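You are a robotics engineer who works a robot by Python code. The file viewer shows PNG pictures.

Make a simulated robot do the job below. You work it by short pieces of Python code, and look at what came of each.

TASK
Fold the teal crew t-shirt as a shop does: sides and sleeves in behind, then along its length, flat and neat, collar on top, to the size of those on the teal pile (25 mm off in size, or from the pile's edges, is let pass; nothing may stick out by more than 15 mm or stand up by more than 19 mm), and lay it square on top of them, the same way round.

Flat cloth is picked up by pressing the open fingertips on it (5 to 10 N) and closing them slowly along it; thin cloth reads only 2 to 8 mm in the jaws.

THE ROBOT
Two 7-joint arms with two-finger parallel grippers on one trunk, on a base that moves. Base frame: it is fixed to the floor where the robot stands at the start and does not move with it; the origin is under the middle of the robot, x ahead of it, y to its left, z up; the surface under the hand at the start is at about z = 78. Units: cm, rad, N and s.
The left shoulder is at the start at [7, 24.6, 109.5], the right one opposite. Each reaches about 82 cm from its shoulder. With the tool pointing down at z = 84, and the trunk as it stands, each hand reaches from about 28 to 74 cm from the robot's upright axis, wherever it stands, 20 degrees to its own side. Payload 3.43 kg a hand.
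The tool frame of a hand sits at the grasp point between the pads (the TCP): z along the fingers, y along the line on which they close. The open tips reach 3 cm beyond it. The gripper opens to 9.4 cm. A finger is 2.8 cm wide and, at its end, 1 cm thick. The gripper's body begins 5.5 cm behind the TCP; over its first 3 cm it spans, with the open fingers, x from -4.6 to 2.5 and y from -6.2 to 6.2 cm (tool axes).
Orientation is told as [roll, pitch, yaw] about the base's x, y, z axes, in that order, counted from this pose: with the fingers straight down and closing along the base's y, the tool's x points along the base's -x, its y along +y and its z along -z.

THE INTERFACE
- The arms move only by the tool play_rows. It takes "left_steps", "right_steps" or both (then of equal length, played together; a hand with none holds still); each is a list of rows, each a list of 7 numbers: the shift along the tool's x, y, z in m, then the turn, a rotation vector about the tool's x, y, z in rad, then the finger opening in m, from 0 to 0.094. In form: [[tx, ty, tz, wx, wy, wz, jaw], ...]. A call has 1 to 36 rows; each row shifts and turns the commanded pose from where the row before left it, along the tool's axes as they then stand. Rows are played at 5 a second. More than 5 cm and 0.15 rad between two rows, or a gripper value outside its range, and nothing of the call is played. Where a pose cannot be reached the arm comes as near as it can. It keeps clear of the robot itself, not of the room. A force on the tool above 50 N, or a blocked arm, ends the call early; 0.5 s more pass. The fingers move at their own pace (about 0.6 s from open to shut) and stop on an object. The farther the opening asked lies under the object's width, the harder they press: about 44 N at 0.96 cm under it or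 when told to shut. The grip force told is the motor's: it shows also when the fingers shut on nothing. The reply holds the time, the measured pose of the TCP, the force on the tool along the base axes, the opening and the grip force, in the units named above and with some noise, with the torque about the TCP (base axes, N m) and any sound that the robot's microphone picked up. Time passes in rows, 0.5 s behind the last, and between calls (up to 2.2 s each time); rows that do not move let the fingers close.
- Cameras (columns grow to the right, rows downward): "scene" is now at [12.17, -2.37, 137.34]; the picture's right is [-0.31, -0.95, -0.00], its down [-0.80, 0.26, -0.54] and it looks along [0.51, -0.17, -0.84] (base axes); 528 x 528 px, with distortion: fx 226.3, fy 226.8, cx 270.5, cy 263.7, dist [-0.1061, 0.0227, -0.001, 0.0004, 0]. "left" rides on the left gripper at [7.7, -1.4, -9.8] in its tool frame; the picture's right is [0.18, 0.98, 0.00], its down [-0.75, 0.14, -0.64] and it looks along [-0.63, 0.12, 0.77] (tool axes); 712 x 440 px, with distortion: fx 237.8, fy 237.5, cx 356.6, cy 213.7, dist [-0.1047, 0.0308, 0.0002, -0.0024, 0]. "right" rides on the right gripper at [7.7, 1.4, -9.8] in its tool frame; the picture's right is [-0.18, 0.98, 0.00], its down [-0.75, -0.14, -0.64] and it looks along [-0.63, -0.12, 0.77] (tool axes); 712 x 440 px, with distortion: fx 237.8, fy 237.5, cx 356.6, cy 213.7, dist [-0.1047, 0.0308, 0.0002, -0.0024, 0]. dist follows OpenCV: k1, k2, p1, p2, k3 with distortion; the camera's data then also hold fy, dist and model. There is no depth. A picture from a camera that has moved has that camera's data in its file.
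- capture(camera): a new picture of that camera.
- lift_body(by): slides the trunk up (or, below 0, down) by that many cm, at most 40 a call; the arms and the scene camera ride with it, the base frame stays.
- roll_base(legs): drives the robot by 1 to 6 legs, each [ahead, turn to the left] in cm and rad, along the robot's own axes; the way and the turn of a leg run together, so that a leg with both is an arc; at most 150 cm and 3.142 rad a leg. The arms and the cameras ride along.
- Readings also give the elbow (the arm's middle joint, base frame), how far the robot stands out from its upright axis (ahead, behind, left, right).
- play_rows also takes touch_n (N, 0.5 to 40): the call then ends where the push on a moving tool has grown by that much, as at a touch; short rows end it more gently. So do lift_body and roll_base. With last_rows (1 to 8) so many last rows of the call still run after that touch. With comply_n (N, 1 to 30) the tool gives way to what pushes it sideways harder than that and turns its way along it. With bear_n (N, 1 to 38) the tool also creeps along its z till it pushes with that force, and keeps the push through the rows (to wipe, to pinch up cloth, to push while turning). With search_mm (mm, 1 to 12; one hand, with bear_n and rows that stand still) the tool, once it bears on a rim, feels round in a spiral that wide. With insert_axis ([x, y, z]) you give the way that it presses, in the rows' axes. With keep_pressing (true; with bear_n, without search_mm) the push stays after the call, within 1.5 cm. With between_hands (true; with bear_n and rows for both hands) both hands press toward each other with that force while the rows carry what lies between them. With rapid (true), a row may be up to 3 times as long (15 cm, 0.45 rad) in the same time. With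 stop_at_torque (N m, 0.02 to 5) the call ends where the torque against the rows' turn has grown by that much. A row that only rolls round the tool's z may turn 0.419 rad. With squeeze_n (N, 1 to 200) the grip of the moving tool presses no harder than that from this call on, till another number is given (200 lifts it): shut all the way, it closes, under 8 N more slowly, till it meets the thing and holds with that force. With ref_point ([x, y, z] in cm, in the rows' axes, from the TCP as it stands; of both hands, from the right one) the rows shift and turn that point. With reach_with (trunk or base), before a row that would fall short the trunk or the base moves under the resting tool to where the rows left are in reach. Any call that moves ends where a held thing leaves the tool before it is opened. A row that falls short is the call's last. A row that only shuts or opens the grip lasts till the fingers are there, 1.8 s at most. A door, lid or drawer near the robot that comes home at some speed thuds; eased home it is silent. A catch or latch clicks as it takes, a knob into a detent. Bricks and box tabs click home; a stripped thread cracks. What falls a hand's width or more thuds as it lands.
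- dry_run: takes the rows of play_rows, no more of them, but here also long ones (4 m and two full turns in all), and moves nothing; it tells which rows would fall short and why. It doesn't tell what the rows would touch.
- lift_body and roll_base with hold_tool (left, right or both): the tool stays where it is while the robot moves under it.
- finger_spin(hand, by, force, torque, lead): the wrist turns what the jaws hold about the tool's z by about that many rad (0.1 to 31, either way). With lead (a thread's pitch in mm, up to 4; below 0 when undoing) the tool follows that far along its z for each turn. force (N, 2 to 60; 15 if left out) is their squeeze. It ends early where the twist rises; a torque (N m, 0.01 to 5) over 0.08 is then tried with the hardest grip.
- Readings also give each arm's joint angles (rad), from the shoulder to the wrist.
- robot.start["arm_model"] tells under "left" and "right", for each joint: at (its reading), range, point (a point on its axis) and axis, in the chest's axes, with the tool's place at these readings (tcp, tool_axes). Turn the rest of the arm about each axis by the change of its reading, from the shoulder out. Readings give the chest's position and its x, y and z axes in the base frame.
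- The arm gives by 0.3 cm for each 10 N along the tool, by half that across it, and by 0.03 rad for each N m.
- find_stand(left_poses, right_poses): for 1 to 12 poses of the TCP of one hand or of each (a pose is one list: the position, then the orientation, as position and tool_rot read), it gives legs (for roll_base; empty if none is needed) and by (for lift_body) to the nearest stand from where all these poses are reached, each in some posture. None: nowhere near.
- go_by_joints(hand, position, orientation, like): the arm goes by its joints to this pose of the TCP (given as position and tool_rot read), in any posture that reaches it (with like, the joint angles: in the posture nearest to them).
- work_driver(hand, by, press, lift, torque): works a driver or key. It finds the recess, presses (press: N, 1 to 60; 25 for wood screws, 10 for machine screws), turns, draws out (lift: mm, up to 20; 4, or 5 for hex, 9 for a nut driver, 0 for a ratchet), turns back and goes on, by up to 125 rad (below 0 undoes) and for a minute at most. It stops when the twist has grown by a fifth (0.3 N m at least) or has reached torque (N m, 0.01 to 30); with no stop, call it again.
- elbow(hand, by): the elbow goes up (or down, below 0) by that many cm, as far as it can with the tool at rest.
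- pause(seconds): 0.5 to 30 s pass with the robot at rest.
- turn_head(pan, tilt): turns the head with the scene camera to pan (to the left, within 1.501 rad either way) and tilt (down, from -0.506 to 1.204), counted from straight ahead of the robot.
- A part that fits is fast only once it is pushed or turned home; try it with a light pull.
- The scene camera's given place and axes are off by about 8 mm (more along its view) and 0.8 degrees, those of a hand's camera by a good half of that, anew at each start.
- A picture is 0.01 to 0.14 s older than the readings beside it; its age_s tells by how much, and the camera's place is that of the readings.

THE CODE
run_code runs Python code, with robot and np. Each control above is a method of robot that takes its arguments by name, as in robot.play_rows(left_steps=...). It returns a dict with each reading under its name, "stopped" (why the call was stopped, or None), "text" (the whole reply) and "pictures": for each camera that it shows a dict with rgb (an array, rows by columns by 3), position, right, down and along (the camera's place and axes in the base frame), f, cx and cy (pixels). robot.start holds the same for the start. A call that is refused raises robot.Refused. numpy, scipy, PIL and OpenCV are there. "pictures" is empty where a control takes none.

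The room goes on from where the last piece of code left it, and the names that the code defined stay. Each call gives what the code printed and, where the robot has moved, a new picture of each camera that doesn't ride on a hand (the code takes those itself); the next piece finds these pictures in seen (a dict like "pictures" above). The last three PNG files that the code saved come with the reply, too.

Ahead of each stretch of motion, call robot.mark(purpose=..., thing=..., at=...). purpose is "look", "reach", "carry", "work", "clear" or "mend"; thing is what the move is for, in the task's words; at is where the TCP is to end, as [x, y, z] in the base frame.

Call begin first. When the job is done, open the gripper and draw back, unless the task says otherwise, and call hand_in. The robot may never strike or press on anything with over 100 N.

Request:
begin()

```text
The code runs in /workdir/runs/start0.
clock: 0.0
left_position: [49.89, 11.25, 101.4]
left_tool_rot: [0.0, 0.0, 0.0]
left_ft_force: [0.0, 0.0, 0.0]
left_moment: [0.0, 0.0, 0.0]
left_gripper_width: 9.4
left_gripper_force: 0.2
left_joint angles: [2.576, 0.229, 0.59, 1.679, -0.155, -1.335, 1.047]
left_elbow: [24.4, 29.6, 132.3]
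right_position: [38.85, -34.15, 110.29]
right_tool_rot: [0.0, -0.002, 0.002]
right_ft_force: [0.0, 0.0, 0.0]
right_moment: [0.0, 0.0, 0.0]
right_gripper_width: 9.4
right_gripper_force: 0.0
right_joint angles: [2.962, 1.229, 0.639, 2.011, -0.251, -2.26, 1.452]
right_elbow: [11.4, -51.3, 120.3]
trunk travel left (down, up): [-67.5, 16.5]
robot x, y, heading: [0.22, 0.03, 0.0]
stands out: [56.0, 27.0, 37.0, 59.0]
chest position: [0.01, -0.01, 109.49]
chest axes: [[1.0, 0.0, -0.0001], [0.0, 1.0, 0.0001], [0.0001, -0.0001, 1.0]]
head pan, tilt: [-0.316, 1.002]
at 0 s; pictures: scene
```

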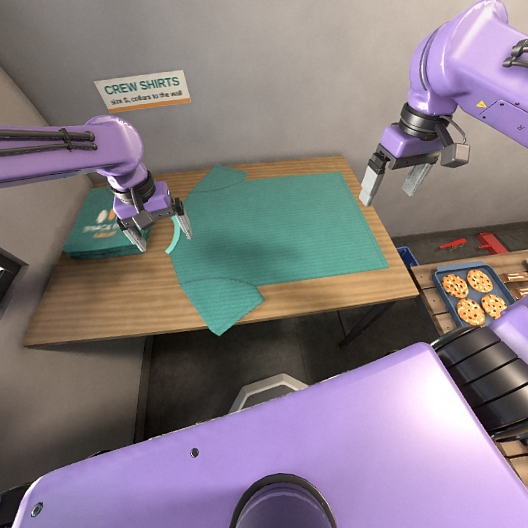

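```python
import numpy as np, cv2
from PIL import Image
print(robot.start.keys())
print(robot.start['text'] if 'text' in robot.start else '')
print(robot.start['arm_model'])
pics={}
for c in ['scene','left','right']:
    r=robot.capture(camera=c)
    p=r['pictures'][c]; pics[c]=p
    print(c,{k:v for k,v in p.items() if k!='rgb'})
    im=Image.fromarray(p['rgb'])
    im=im.resize((im.width*2,im.height*2),Image.LANCZOS)
    im.save(f'{c}0.png')
print(r.keys())
```

```text
dict_keys(['stopped', 'text', 'clock', 'left_position', 'left_tool_rot', 'left_ft_force', 'left_moment', 'left_gripper_width', 'left_gripper_force', 'left_joint angles', 'left_elbow', 'right_position', 'right_tool_rot', 'right_ft_force', 'right_moment', 'right_gripper_width', 'right_gripper_force', 'right_joint angles', 'right_elbow', 'trunk travel left (down, up)', 'robot x, y, heading', 'stands out', 'chest position', 'chest axes', 'head pan, tilt', 'pictures', 'arm_model'])
clock: 0.0
left_position: [49.89, 11.25, 101.4]
left_tool_rot: [0.0, 0.0, 0.0]
left_ft_force: [0.0, 0.0, 0.0]
left_moment: [0.0, 0.0, 0.0]
left_gripper_width: 9.4
left_gripper_force: 0.2
left_joint angles: [2.576, 0.229, 0.59, 1.679, -0.155, -1.335, 1.047]
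left_elbow: [24.4, 29.6, 132.3]
right_position: [38.85, -34.15, 110.29]
right_tool_rot: [0.0, -0.002, 0.002]
right_ft_force: [0.0, 0.0, 0.0]
right_moment: [0.0, 0.0, 0.0]
right_gripper_width: 9.4
right_gripper_force: 0.0
right_joint angles: [2.962, 1.229, 0.639, 2.011, -0.251, -2.26, 1.452]
right_elbow: [11.4, -51.3, 120.3]
trunk travel left (down, up): [-67.5, 16.5]
robot x, y, heading: [0.22, 0.03, 0.0]
stands out: [56.0, 27.0, 37.0, 59.0]
chest position: [0.01, -0.01, 109.49]
chest axes: [[1.0, 0.0, -0.0001], [0.0, 1.0, 0.0001], [0.0001, -0.0001, 1.0]]
head pan, tilt: [-0.316, 1.002]
{'left': {'at': [2.57663, 0.22934, 0.58975, 1.67918, -0.15464, -1.33483, 1.04755], 'range': [[-1.15192, 2.96706], [-0.40143, 2.56563], [-2.56563, 2.56563], [0.03491, 2.51327], [-2.86234, 2.86234], [-2.86234, 2.86234], [-3.00197, 3.00197]], 'point': [[6.99, 17.72, 0.01], [6.99, 24.64, 0.0], [11.51, 26.62, 7.15], [24.36, 29.62, 22.82], [33.73, 24.09, 20.59], [49.85, 11.28, 10.92], [49.85, 11.28, 5.42]], 'axis': [[0.0, -1.0, 0.0001], [-0.8447, 0.0001, 0.5353], [-0.5213, -0.2274, -0.8225], [0.3687, 0.8092, -0.4574], [-0.7087, 0.5631, 0.425], [-0.7502, -0.4331, 0.4997], [-0.0007, 0.0, 1.0]], 'slides': [False, False, False, False, False, False, False], 'tcp': [49.86, 11.28, -8.08], 'tool_axes': [[-1.0, -0.0005, -0.0007], [-0.0005, 1.0, 0.0], [0.0007, 0.0, -1.0]]}, 'right': {'at': [2.96095, 1.22924, 0.63827, 2.0101, -0.25133, -2.25985, 1.45281], 'range': [[-1.15192, 2.96706], [-0.40143, 2.56563], [-2.56563, 2.56563], [0.03491, 2.51327], [-2.86234, 2.86234], [-2.86234, 2.86234], [-3.00197, 3.00197]], 'point': [[6.99, -17.69, 0.01], [6.99, -24.61, 0.01], [7.51, -32.8, 2.87], [11.37, -51.3, 10.77], [21.01, -47.36, 14.62], [38.77, -34.13, 19.83], [38.78, -34.13, 14.33]], 'axis': [[0.0, -1.0, 0.0001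], [0.9838, 0.0, -0.1795], [0.0601, -0.9422, 0.3296], [-0.4502, 0.2691, 0.8514], [0.7807, 0.5814, 0.2291], [0.8614, -0.1003, -0.4979], [0.0028, 0.0005, -1.0]], 'slides': [False, False, False, False, False, False, False], 'tcp': [38.82, -34.12, 0.83], 'tool_axes': [[-1.0, -0.0016, -0.0028], [-0.0016, 1.0, 0.0005], [0.0028, 0.0005, -1.0]]}}
scene {'position': array([ 12.17,  -2.37, 137.34]), 'right': array([-3.114e-01, -9.503e-01, -1.000e-04]), 'down': array([-0.8004,  0.2623, -0.539 ]), 'along': array([ 0.5123, -0.1678, -0.8423]), 'f': 226.3, 'cx': 270.5, 'cy': 263.7, 'fy': 226.8, 'dist': array([-0.1061,  0.0227, -0.001 ,  0.0004,  0.    ]), 'model': 'radial', 'age_s': 0.031}
left {'position': array([ 42.27,   9.75, 111.07]), 'right': array([-1.845e-01,  9.828e-01,  1.000e-04]), 'down': array([0.7533, 0.1414, 0.6423]), 'along': array([ 0.6312,  0.1185, -0.7665]), 'f': 237.8, 'cx': 356.6, 'cy': 213.7, 'fy': 237.5, 'dist': array([-0.1047,  0.0308,  0.0002, -0.0024,  0.    ]), 'model': 'radial', 'age_s': 0.045}
right {'position': array([ 31.23, -32.77, 119.94]), 'right': array([1.827e-01, 9.832e-01, 9.000e-04]), 'down': array([ 0.7526, -0.1404,  0.6433]), 'along': array([ 0.6327, -0.1169, -0.7656]), 'f': 237.8, 'cx': 356.6, 'cy': 213.7, 'fy': 237.5, 'dist': array([-0.1047,  0.0308,  0.0002, -0.0024,  0.    ]), 'model': 'radial', 'age_s': 0.05}
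dict_keys(['stopped', 'text', 'taken', 'pictures'])
at 0 s; pictures: scene0.png, left0.png, right0.png
```

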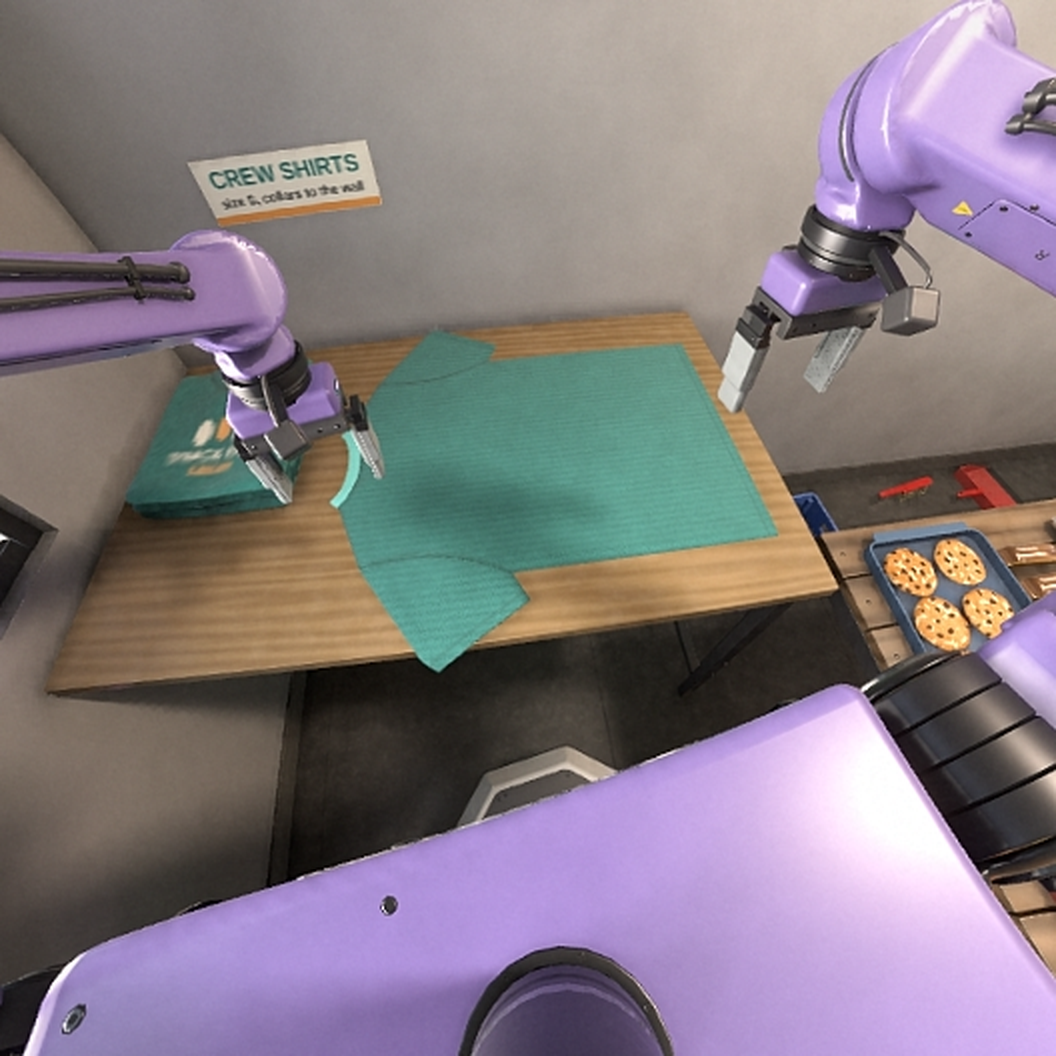

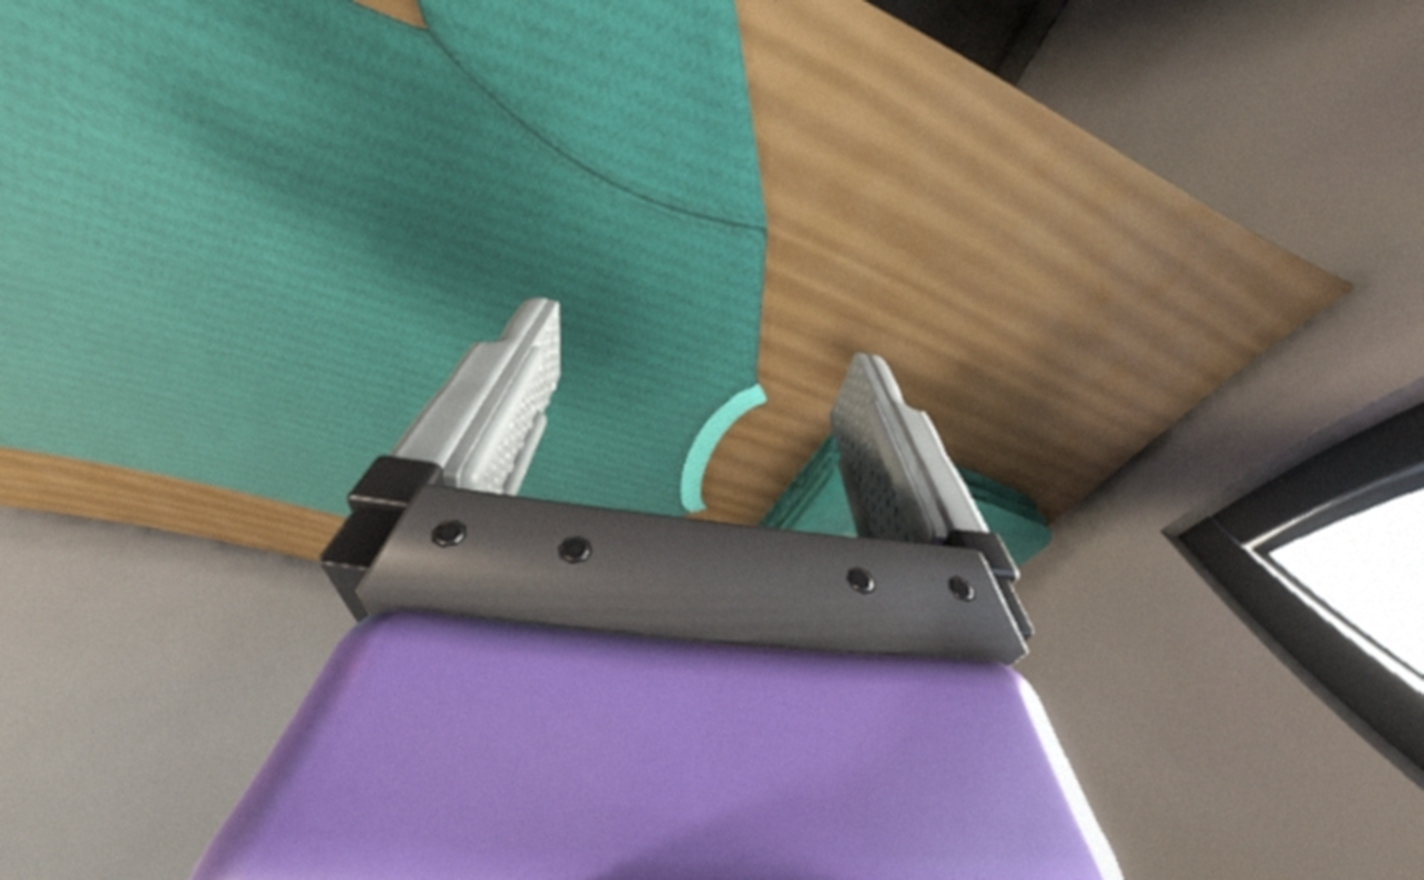

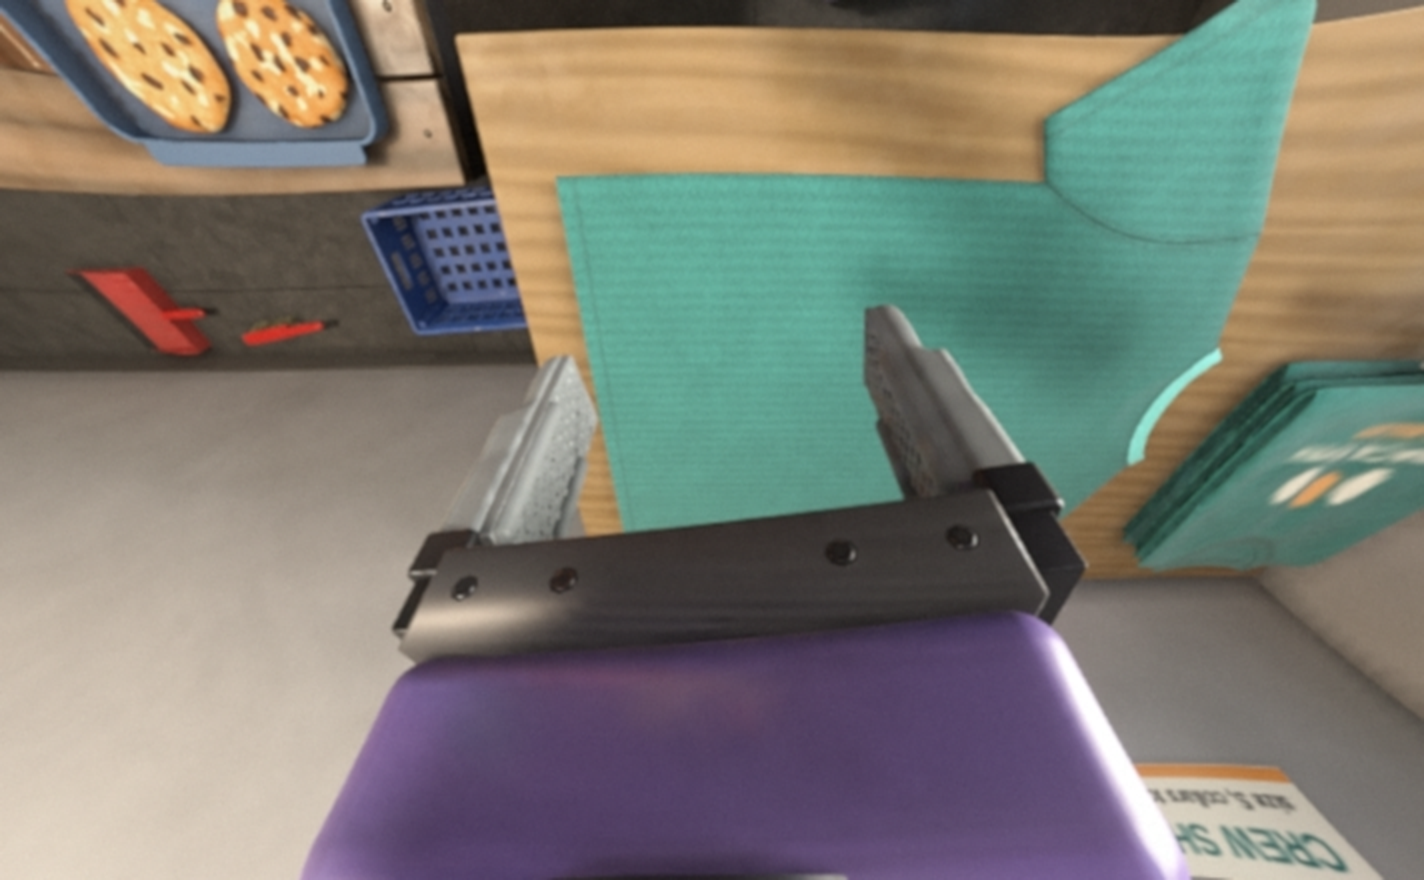

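```python
from PIL import ImageDraw
def proj(p,P):
    P=np.asarray(P,float); d=P-p['position']
    x=d@p['right']; y=d@p['down']; z=d@p['along']
    z=np.where(z>1e-3,z,np.nan)
    x=x/z;y=y/z;k1,k2,p1,p2,k3=p['dist']
    r2=x*x+y*y; k=1+k1*r2+k2*r2*r2+k3*r2**3
    xd=x*k+2*p1*x*y+p2*(r2+2*x*x); yd=y*k+p1*(r2+2*y*y)+2*p2*x*y
    return np.stack([p['f']*xd+p['cx'],p['fy']*yd+p['cy']],-1)
def ray(p,uv):
    K=np.array([[p['f'],0,p['cx']],[0,p['fy'],p['cy']],[0,0,1]])
    n=cv2.undistortPointsIter(np.array(uv,float).reshape(-1,1,2),K,np.array(p['dist'],float),None,None,(3,100,1e-9)).reshape(-1,2)
    return n[:,:1]*p['right']+n[:,1:]*p['down']+p['along']
def onz(p,uv,z=78):
    d=ray(p,uv); t=(z-p['position'][2])/d[:,2]
    return p['position']+d*t[:,None]
def ortho(p,z=78,xr=(15,100),yr=(-65,65),s=10,grid=10):
    xs=np.arange(xr[1],xr[0],-1/s); ys=np.arange(yr[1],yr[0],-1/s)
    Y,X=np.meshgrid(ys,xs)
    uv=proj(p,np.stack([X,Y,np.full_like(X,z)],-1)); uv=np.nan_to_num(uv,nan=-10).astype(np.float32)
    im=cv2.remap(p['rgb'],uv[...,0],uv[...,1],cv2.INTER_CUBIC)
    im=Image.fromarray(im)
    if grid:
        d=ImageDraw.Draw(im,'RGBA')
        for x in np.arange(np.ceil(xr[0]/grid)*grid,xr[1],grid):
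            v=(xr[1]-x)*s; d.line([(0,v),(im.width,v)],fill=(255,255,255,70)); d.text((2,v-11),f'{x:g}',fill=(255,255,0))
        for y in np.arange(np.ceil(yr[0]/grid)*grid,yr[1],grid):
            u=(yr[1]-y)*s; d.line([(u,0),(u,im.height)],fill=(255,255,255,70)); d.text((u+2,2),f'{y:g}',fill=(255,255,0))
    return im
for c in pics: ortho(pics[c]).save(f'o_{c}.png')
```

```text
at 0 s; pictures: o_scene.png, o_left.png, o_right.png
```

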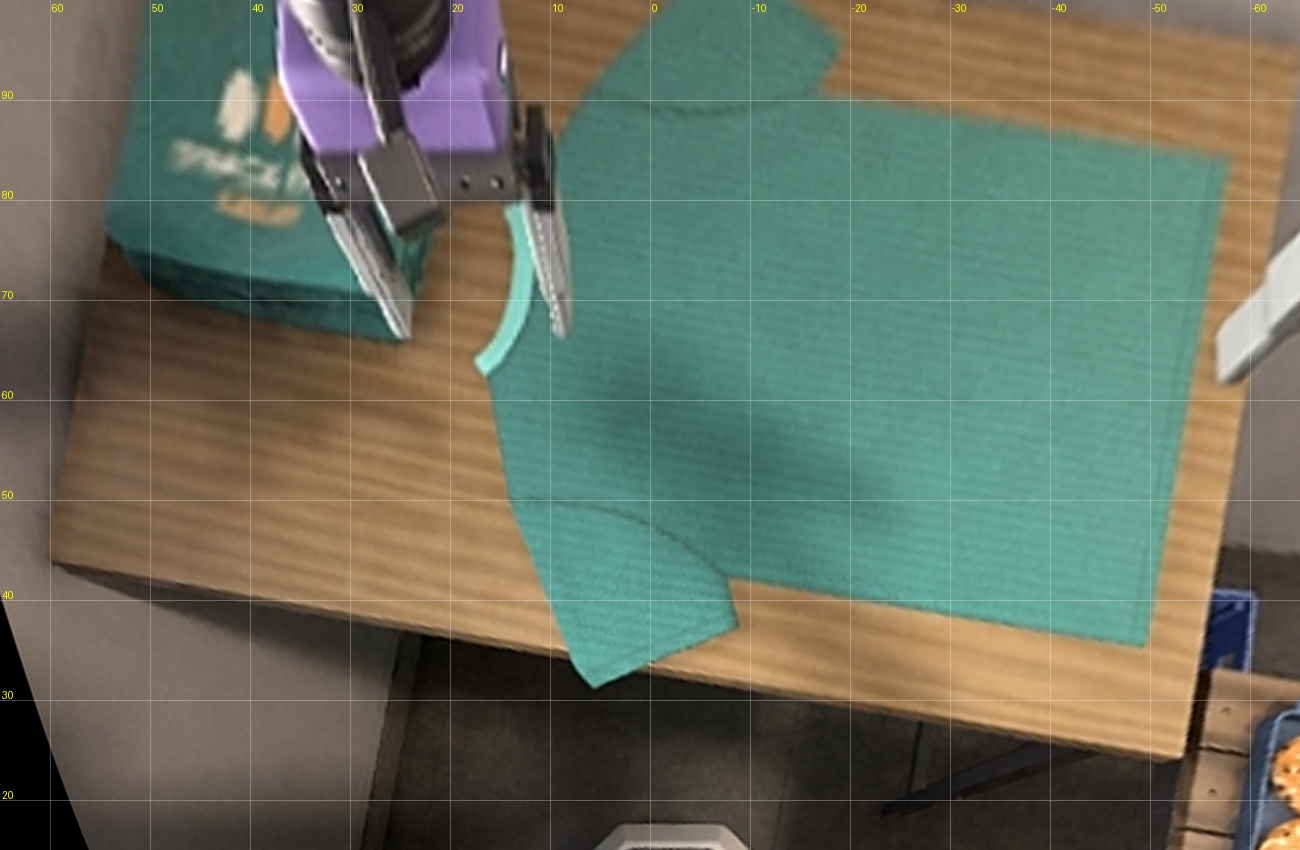

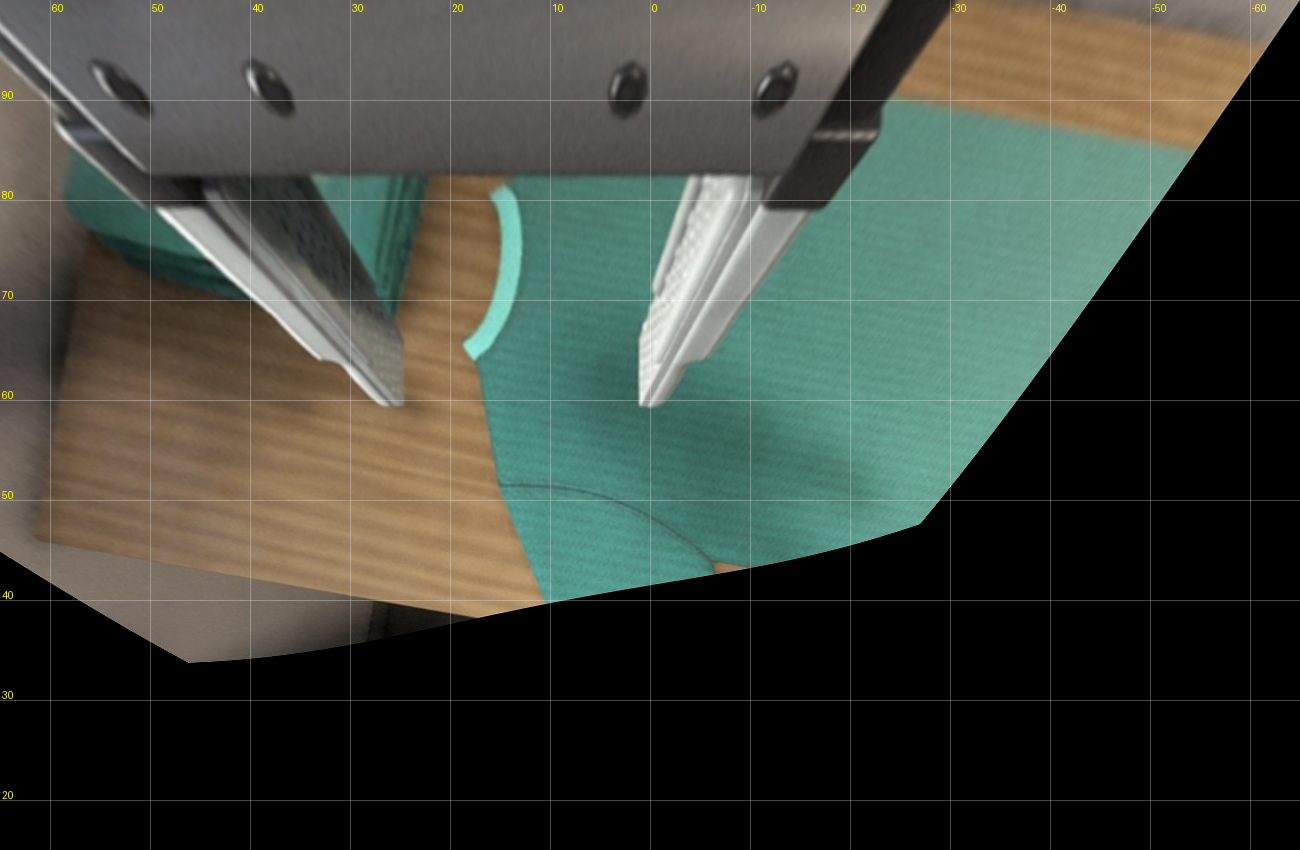

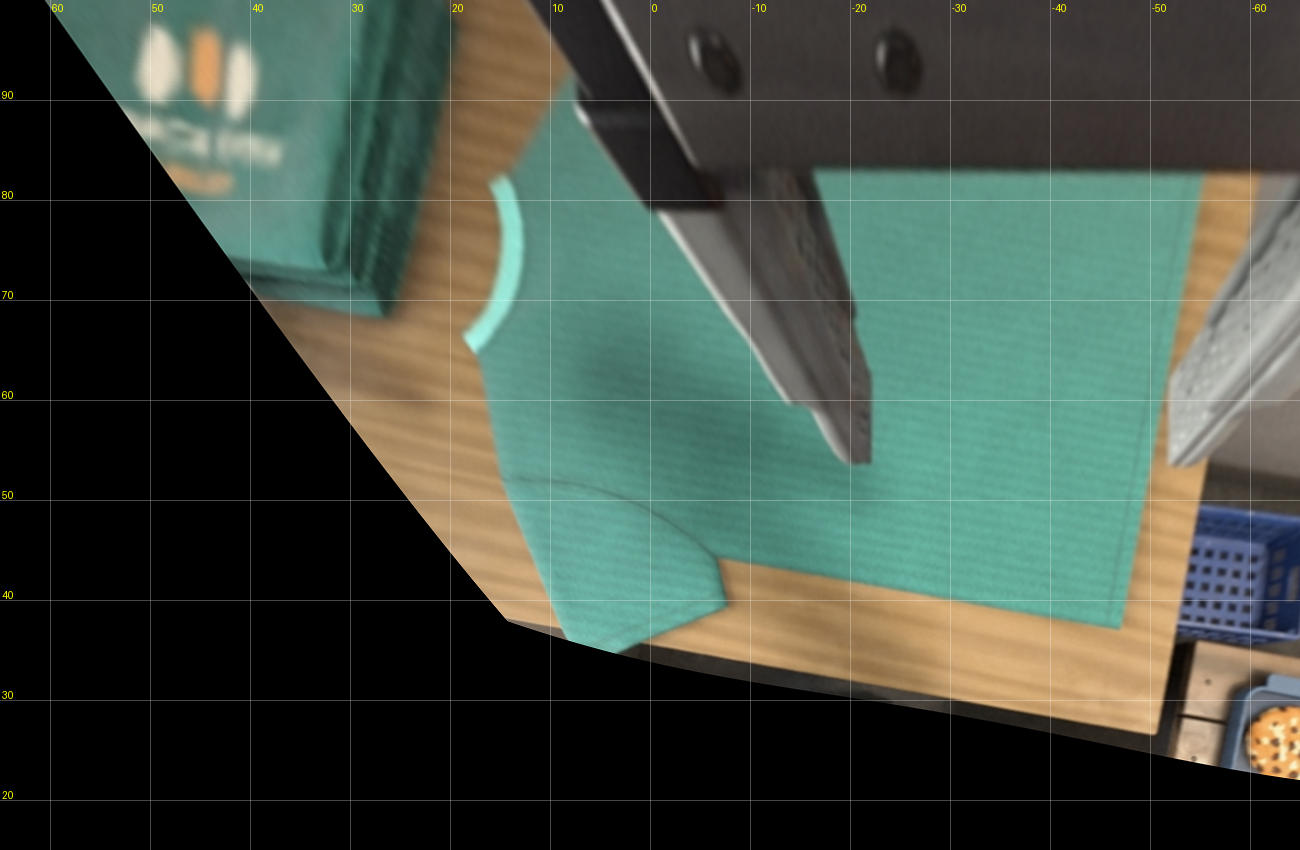

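```python
def avg(c,n=6):
    ps=[robot.capture(camera=c)['pictures'][c] for _ in range(n)]
    p=dict(ps[-1]); p['rgb']=np.mean([q['rgb'] for q in ps],0).round().astype(np.uint8); return p
def crop(p,box,s=6,step=10):
    x0,y0,x1,y1=box
    im=Image.fromarray(p['rgb'][y0:y1,x0:x1]).resize(((x1-x0)*s,(y1-y0)*s),Image.BICUBIC)
    d=ImageDraw.Draw(im,'RGBA')
    for x in range((x0+step-1)//step*step,x1,step):
        u=(x-x0+.5)*s; d.line([(u,0),(u,6)],fill=(255,255,0,255)); d.text((u+2,6),str(x),fill=(255,255,0))
    for y in range((y0+step-1)//step*step,y1,step):
        v=(y-y0+.5)*s; d.line([(0,v),(6,v)],fill=(255,255,0,255)); d.text((8,v-5),str(y),fill=(255,255,0))
    return im
P0={c:avg(c) for c in ['scene','left','right']}
print(robot.capture(camera='scene')['text'])
crop(P0['scene'],(20,150,280,350),5).save('a.png')
crop(P0['right'],(512,150,712,310),6).save('b.png')
crop(P0['left'],(320,160,560,300),5).save('c.png')
```

```text
taken
at 0 s; pictures: a.png, b.png, c.png
```

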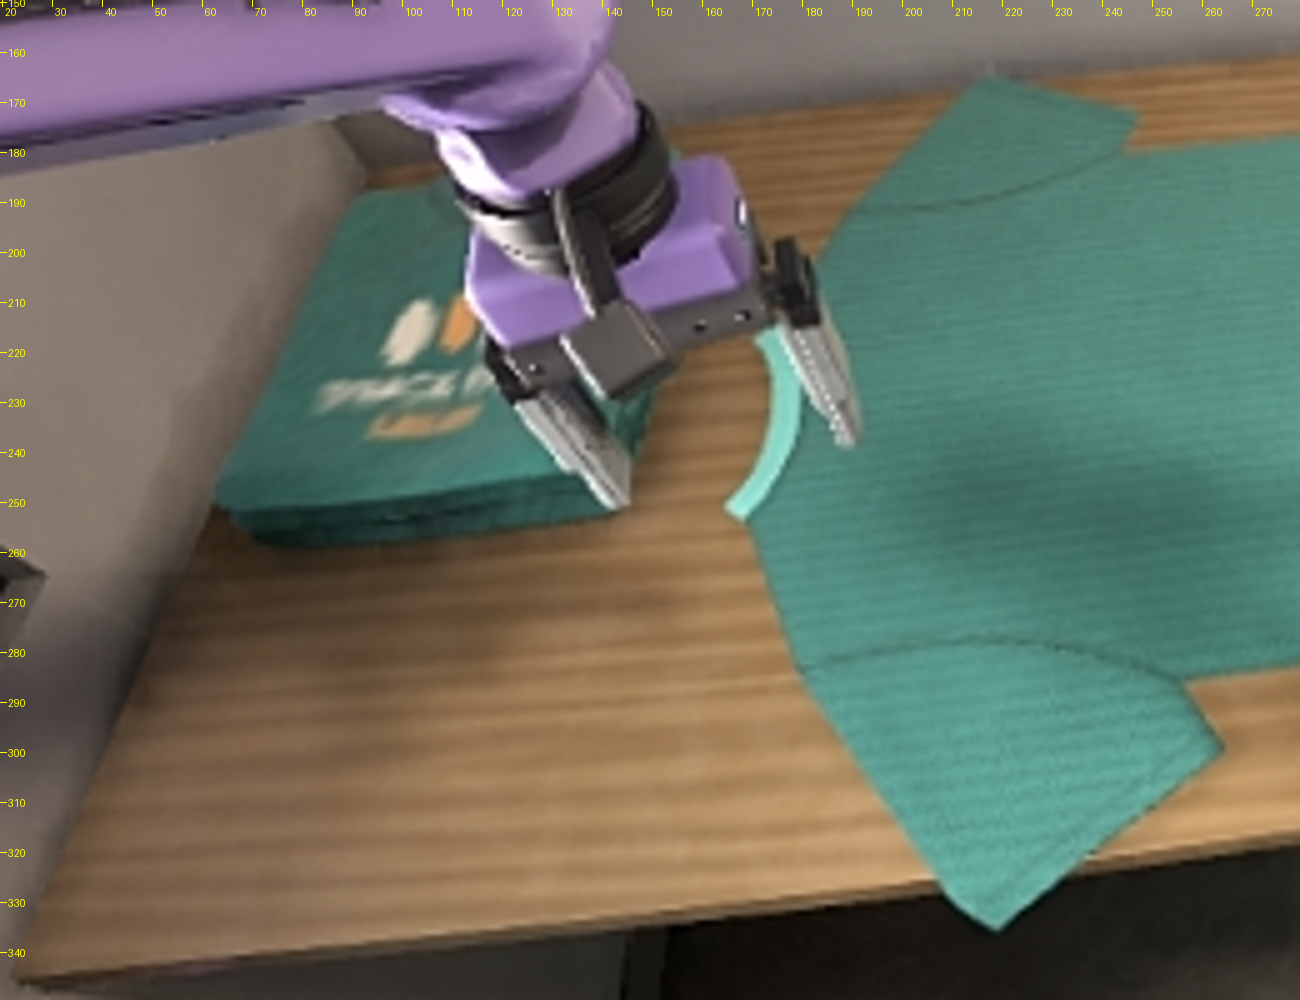

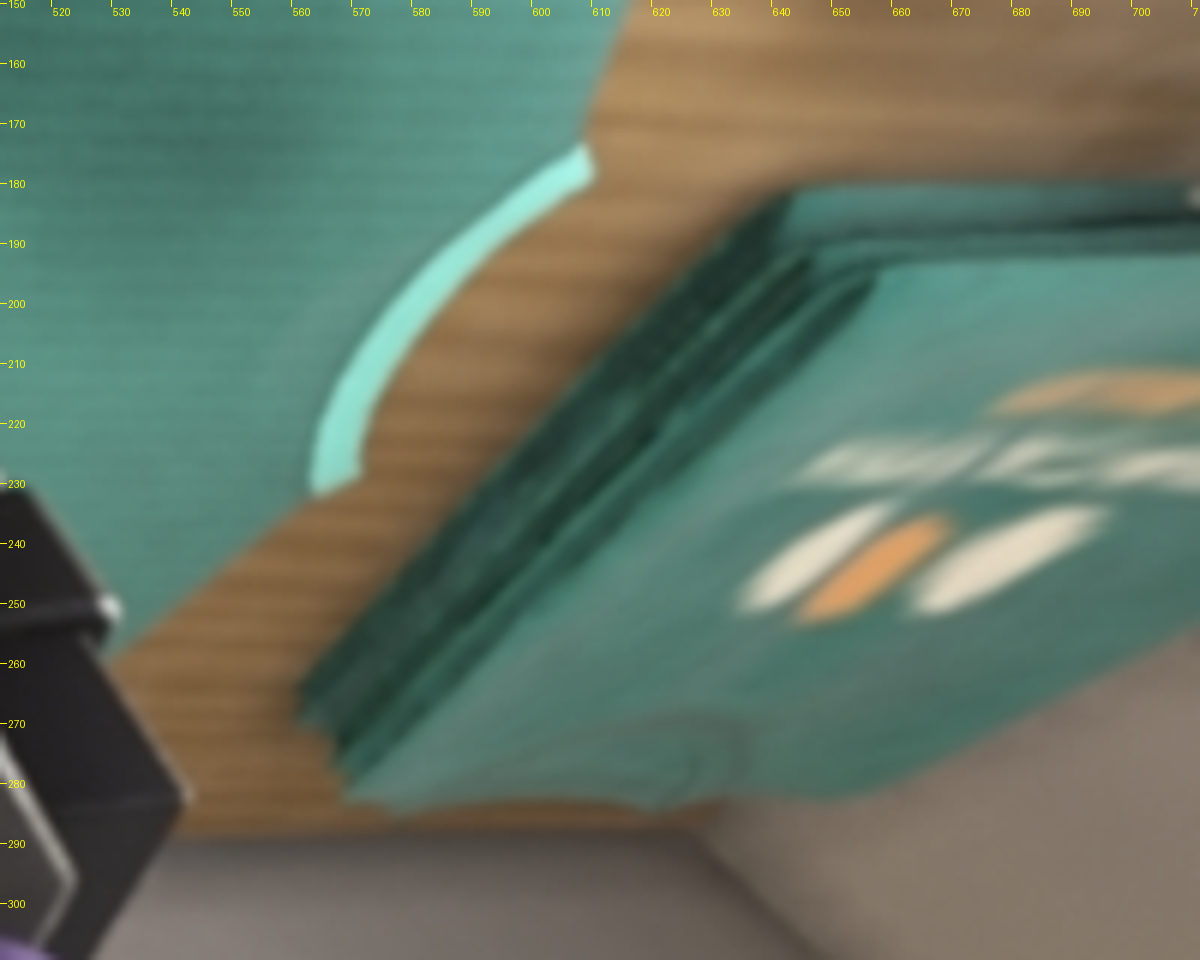

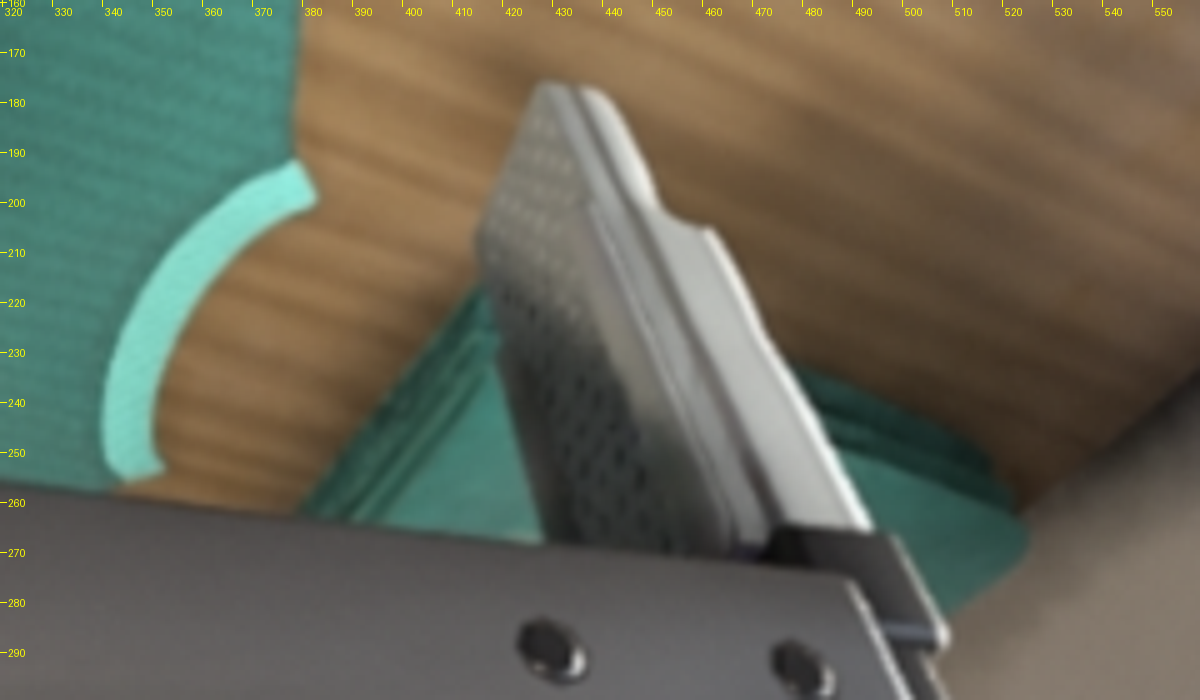

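```python
crop(P0['scene'],(240,145,440,320),6).save('a.png')
crop(P0['right'],(220,0,440,150),6).save('b.png')
crop(P0['right'],(500,0,712,150),6).save('c.png')
```

```text
at 0 s; pictures: a.png, b.png, c.png
```

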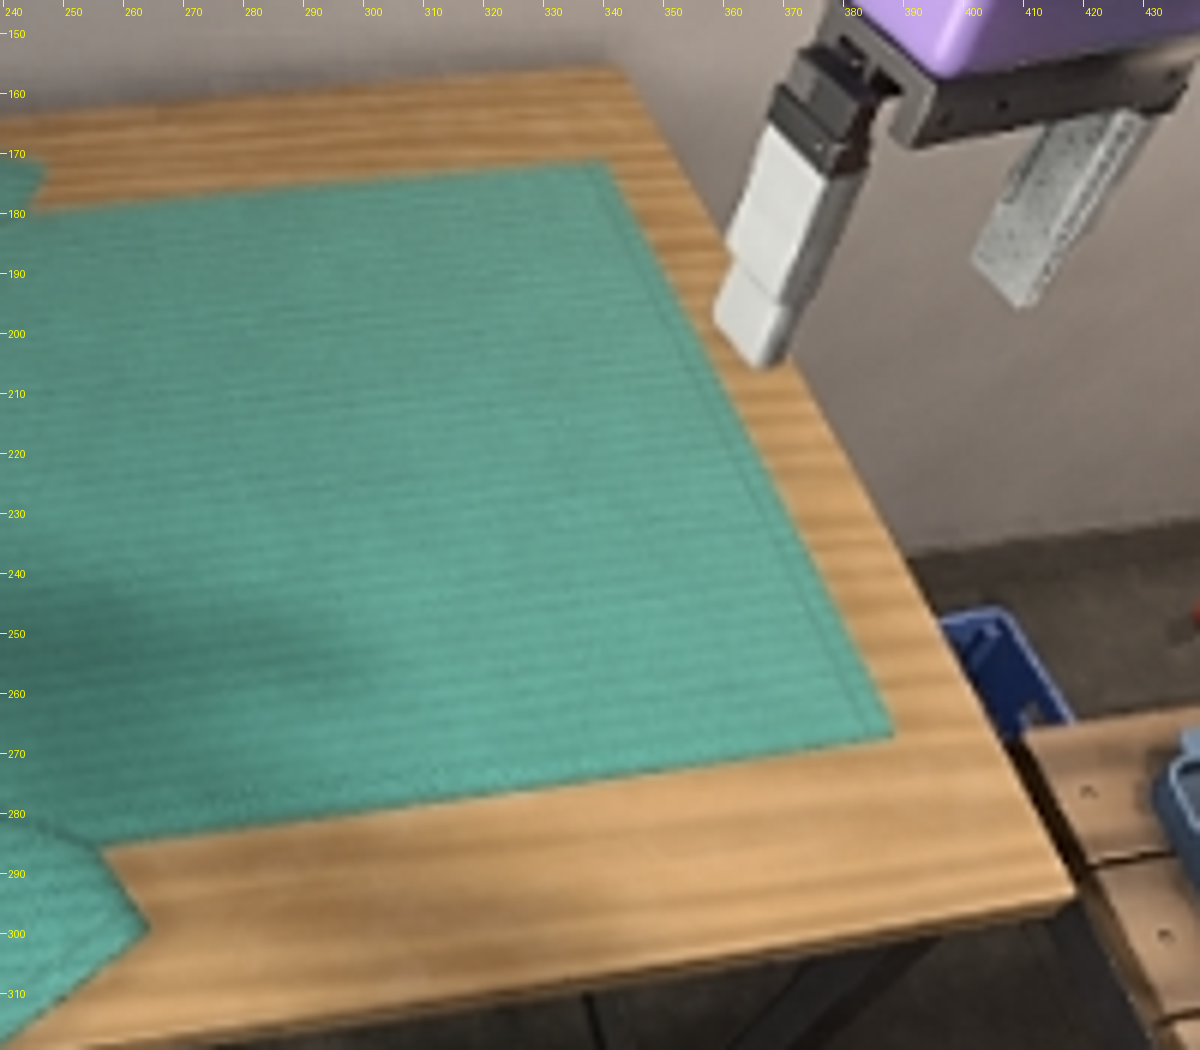

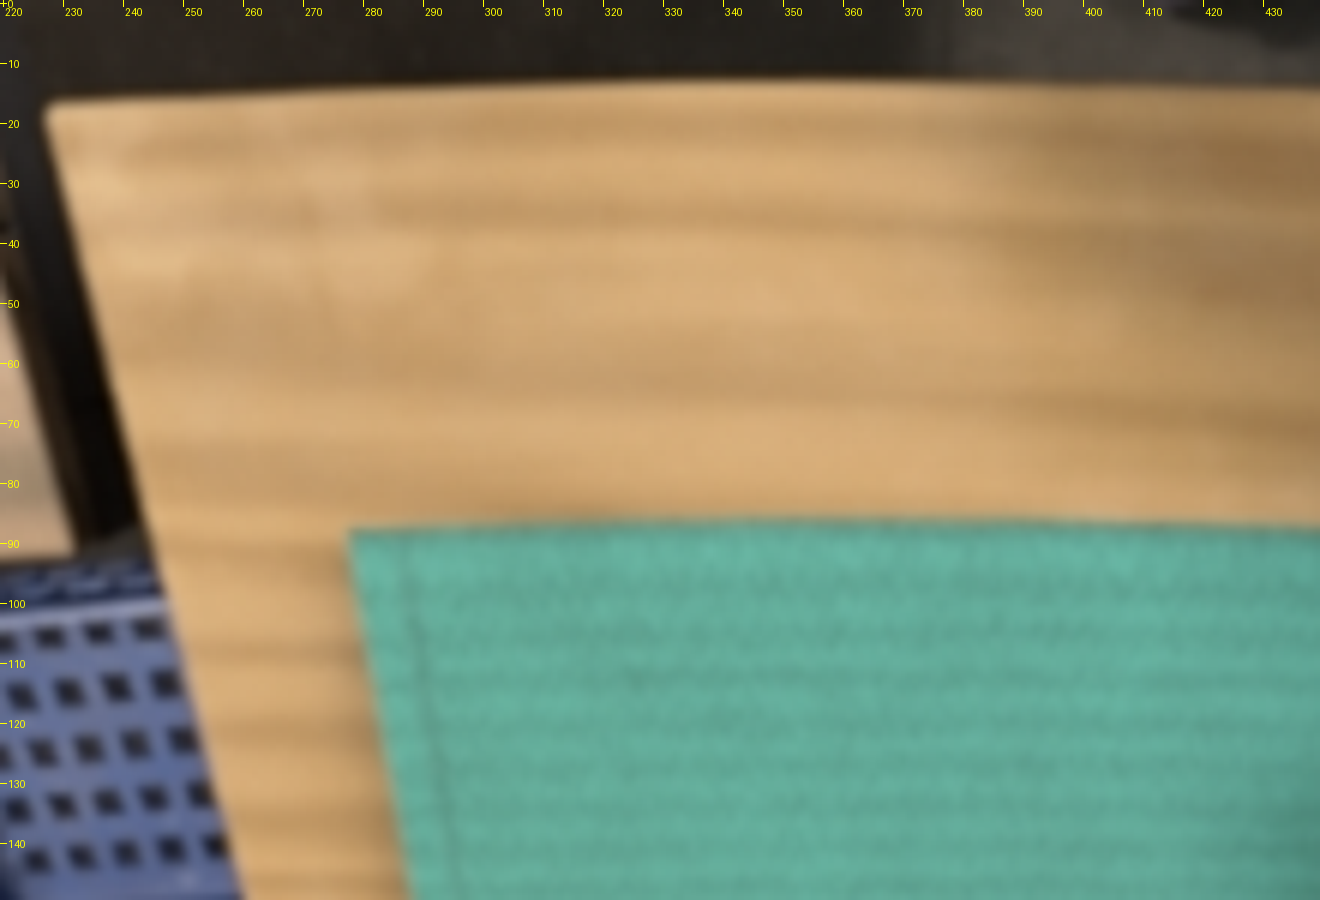

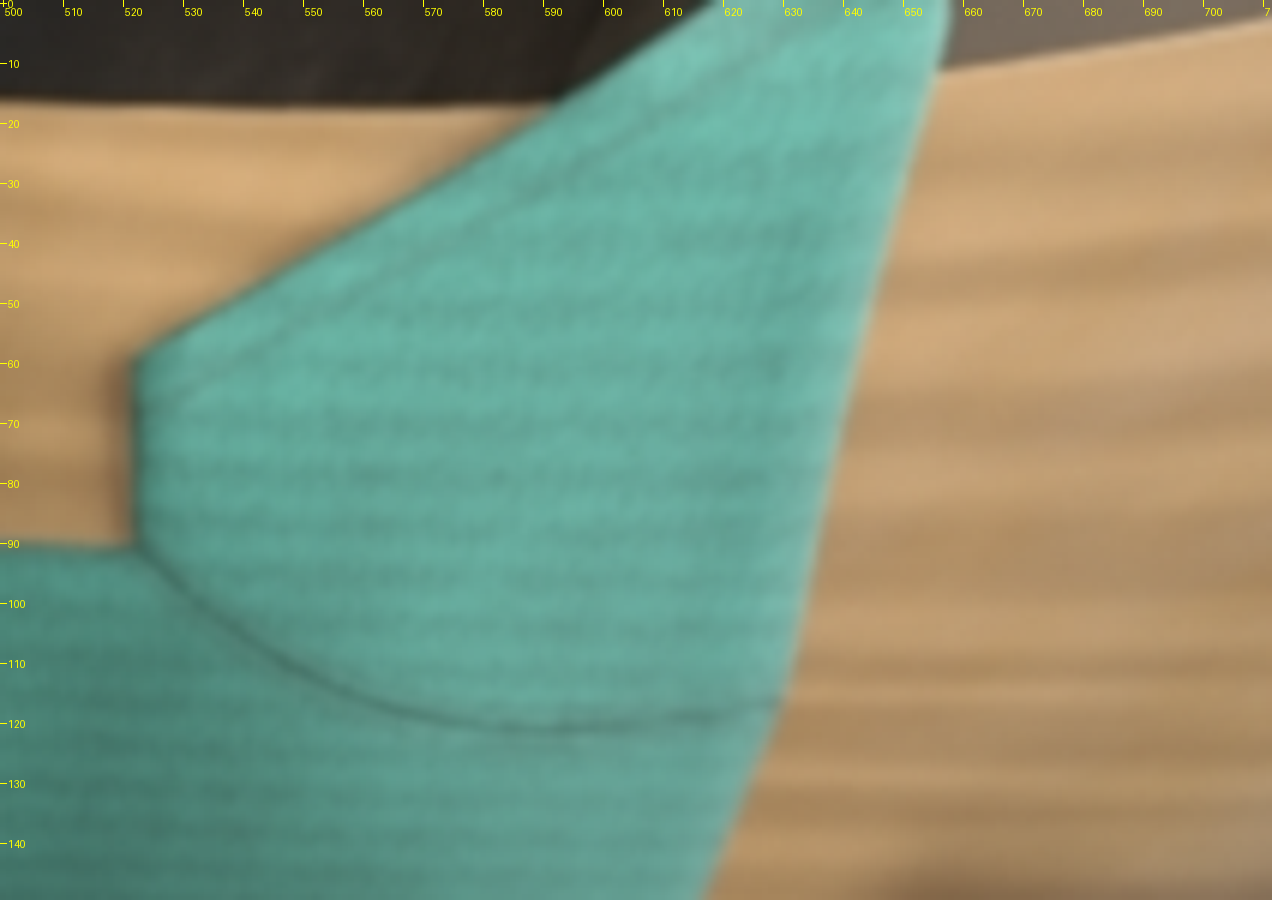

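```python
crop(P0['left'],(170,0,410,140),5).save('a.png')
crop(P0['left'],(560,90,712,200),6).save('b.png')
```

```text
at 0 s; pictures: a.png, b.png
```

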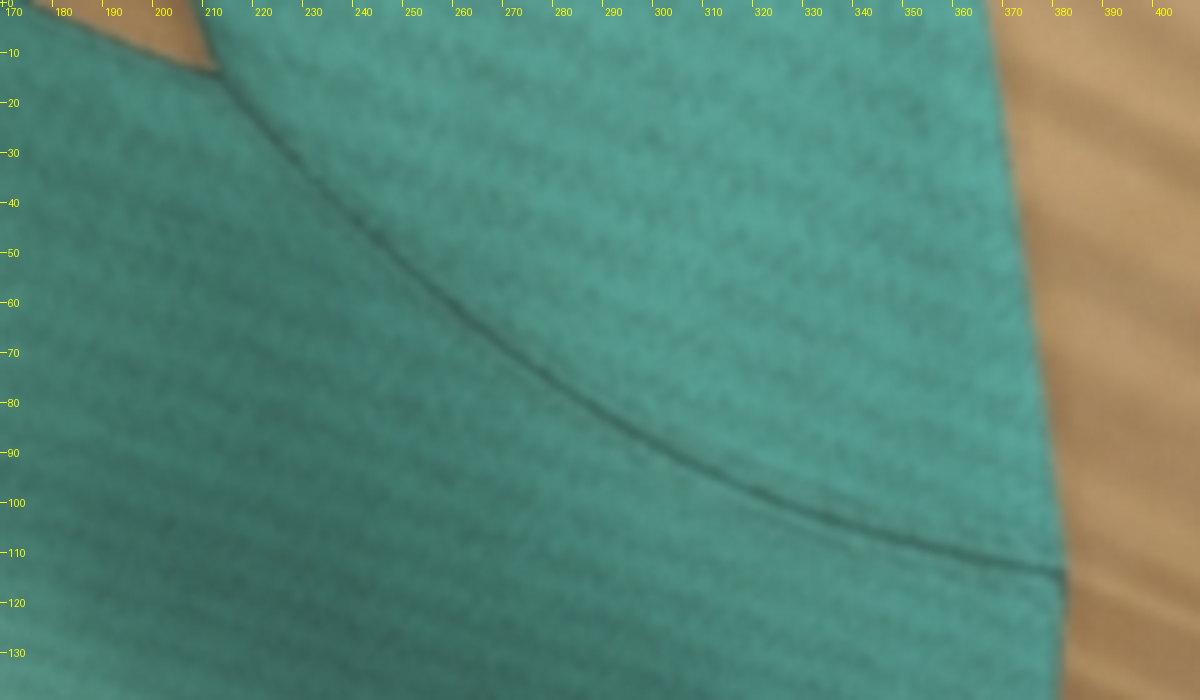

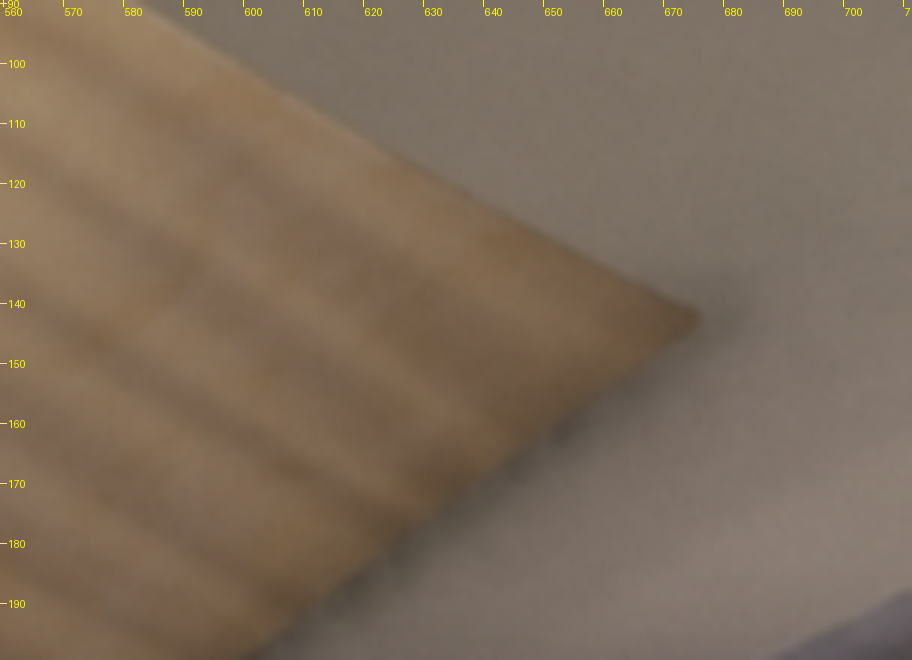

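```python
from scipy.spatial.transform import Rotation as Rot
from scipy.optimize import least_squares
R0=np.diag([-1.,1,-1])
def Rtool(rpy): return Rot.from_euler('xyz',rpy).as_matrix()@R0
S=robot.start
for h in ['left','right']:
    R=Rtool(S[h+'_tool_rot']); t=np.array(S[h+'_position'])
    pts=np.array([[1.4,4.7,3],[-1.4,4.7,3],[1.4,-4.7,3],[-1.4,-4.7,3],[0,5.7,3],[0,-4.7,3],[0,4.7,3],[0,-5.7,3]])
    print(h,'own\n',proj(P0[h],t+pts@R.T).round(1)[:4].tolist(),'\nscene\n',proj(P0['scene'],t+pts@R.T).round(1).tolist())
crop(P0['left'],(240,135,460,225),6).save('a.png')
crop(P0['right'],(250,140,470,230),6).save('b.png')
crop(P0['scene'],(120,200,200,260),12).save('c.png')
```

```text
left own
 [[437.0, 171.9], [421.2, 206.9], [280.8, 145.0], [281.2, 185.6]] 
scene
 [[140.8, 248.8], [140.8, 239.4], [182.4, 238.0], [181.2, 229.1], [136.5, 245.2], [181.8, 233.5], [140.8, 244.0], [186.1, 232.4]]
right own
 [[433.6, 144.7], [433.2, 185.3], [277.1, 171.3], [293.0, 206.6]] 
scene
 [[362.8, 206.0], [355.4, 196.6], [401.3, 197.0], [393.3, 188.3], [354.7, 202.3], [397.2, 192.6], [359.0, 201.3], [401.0, 191.7]]
at 0 s; pictures: a.png, b.png, c.png
```

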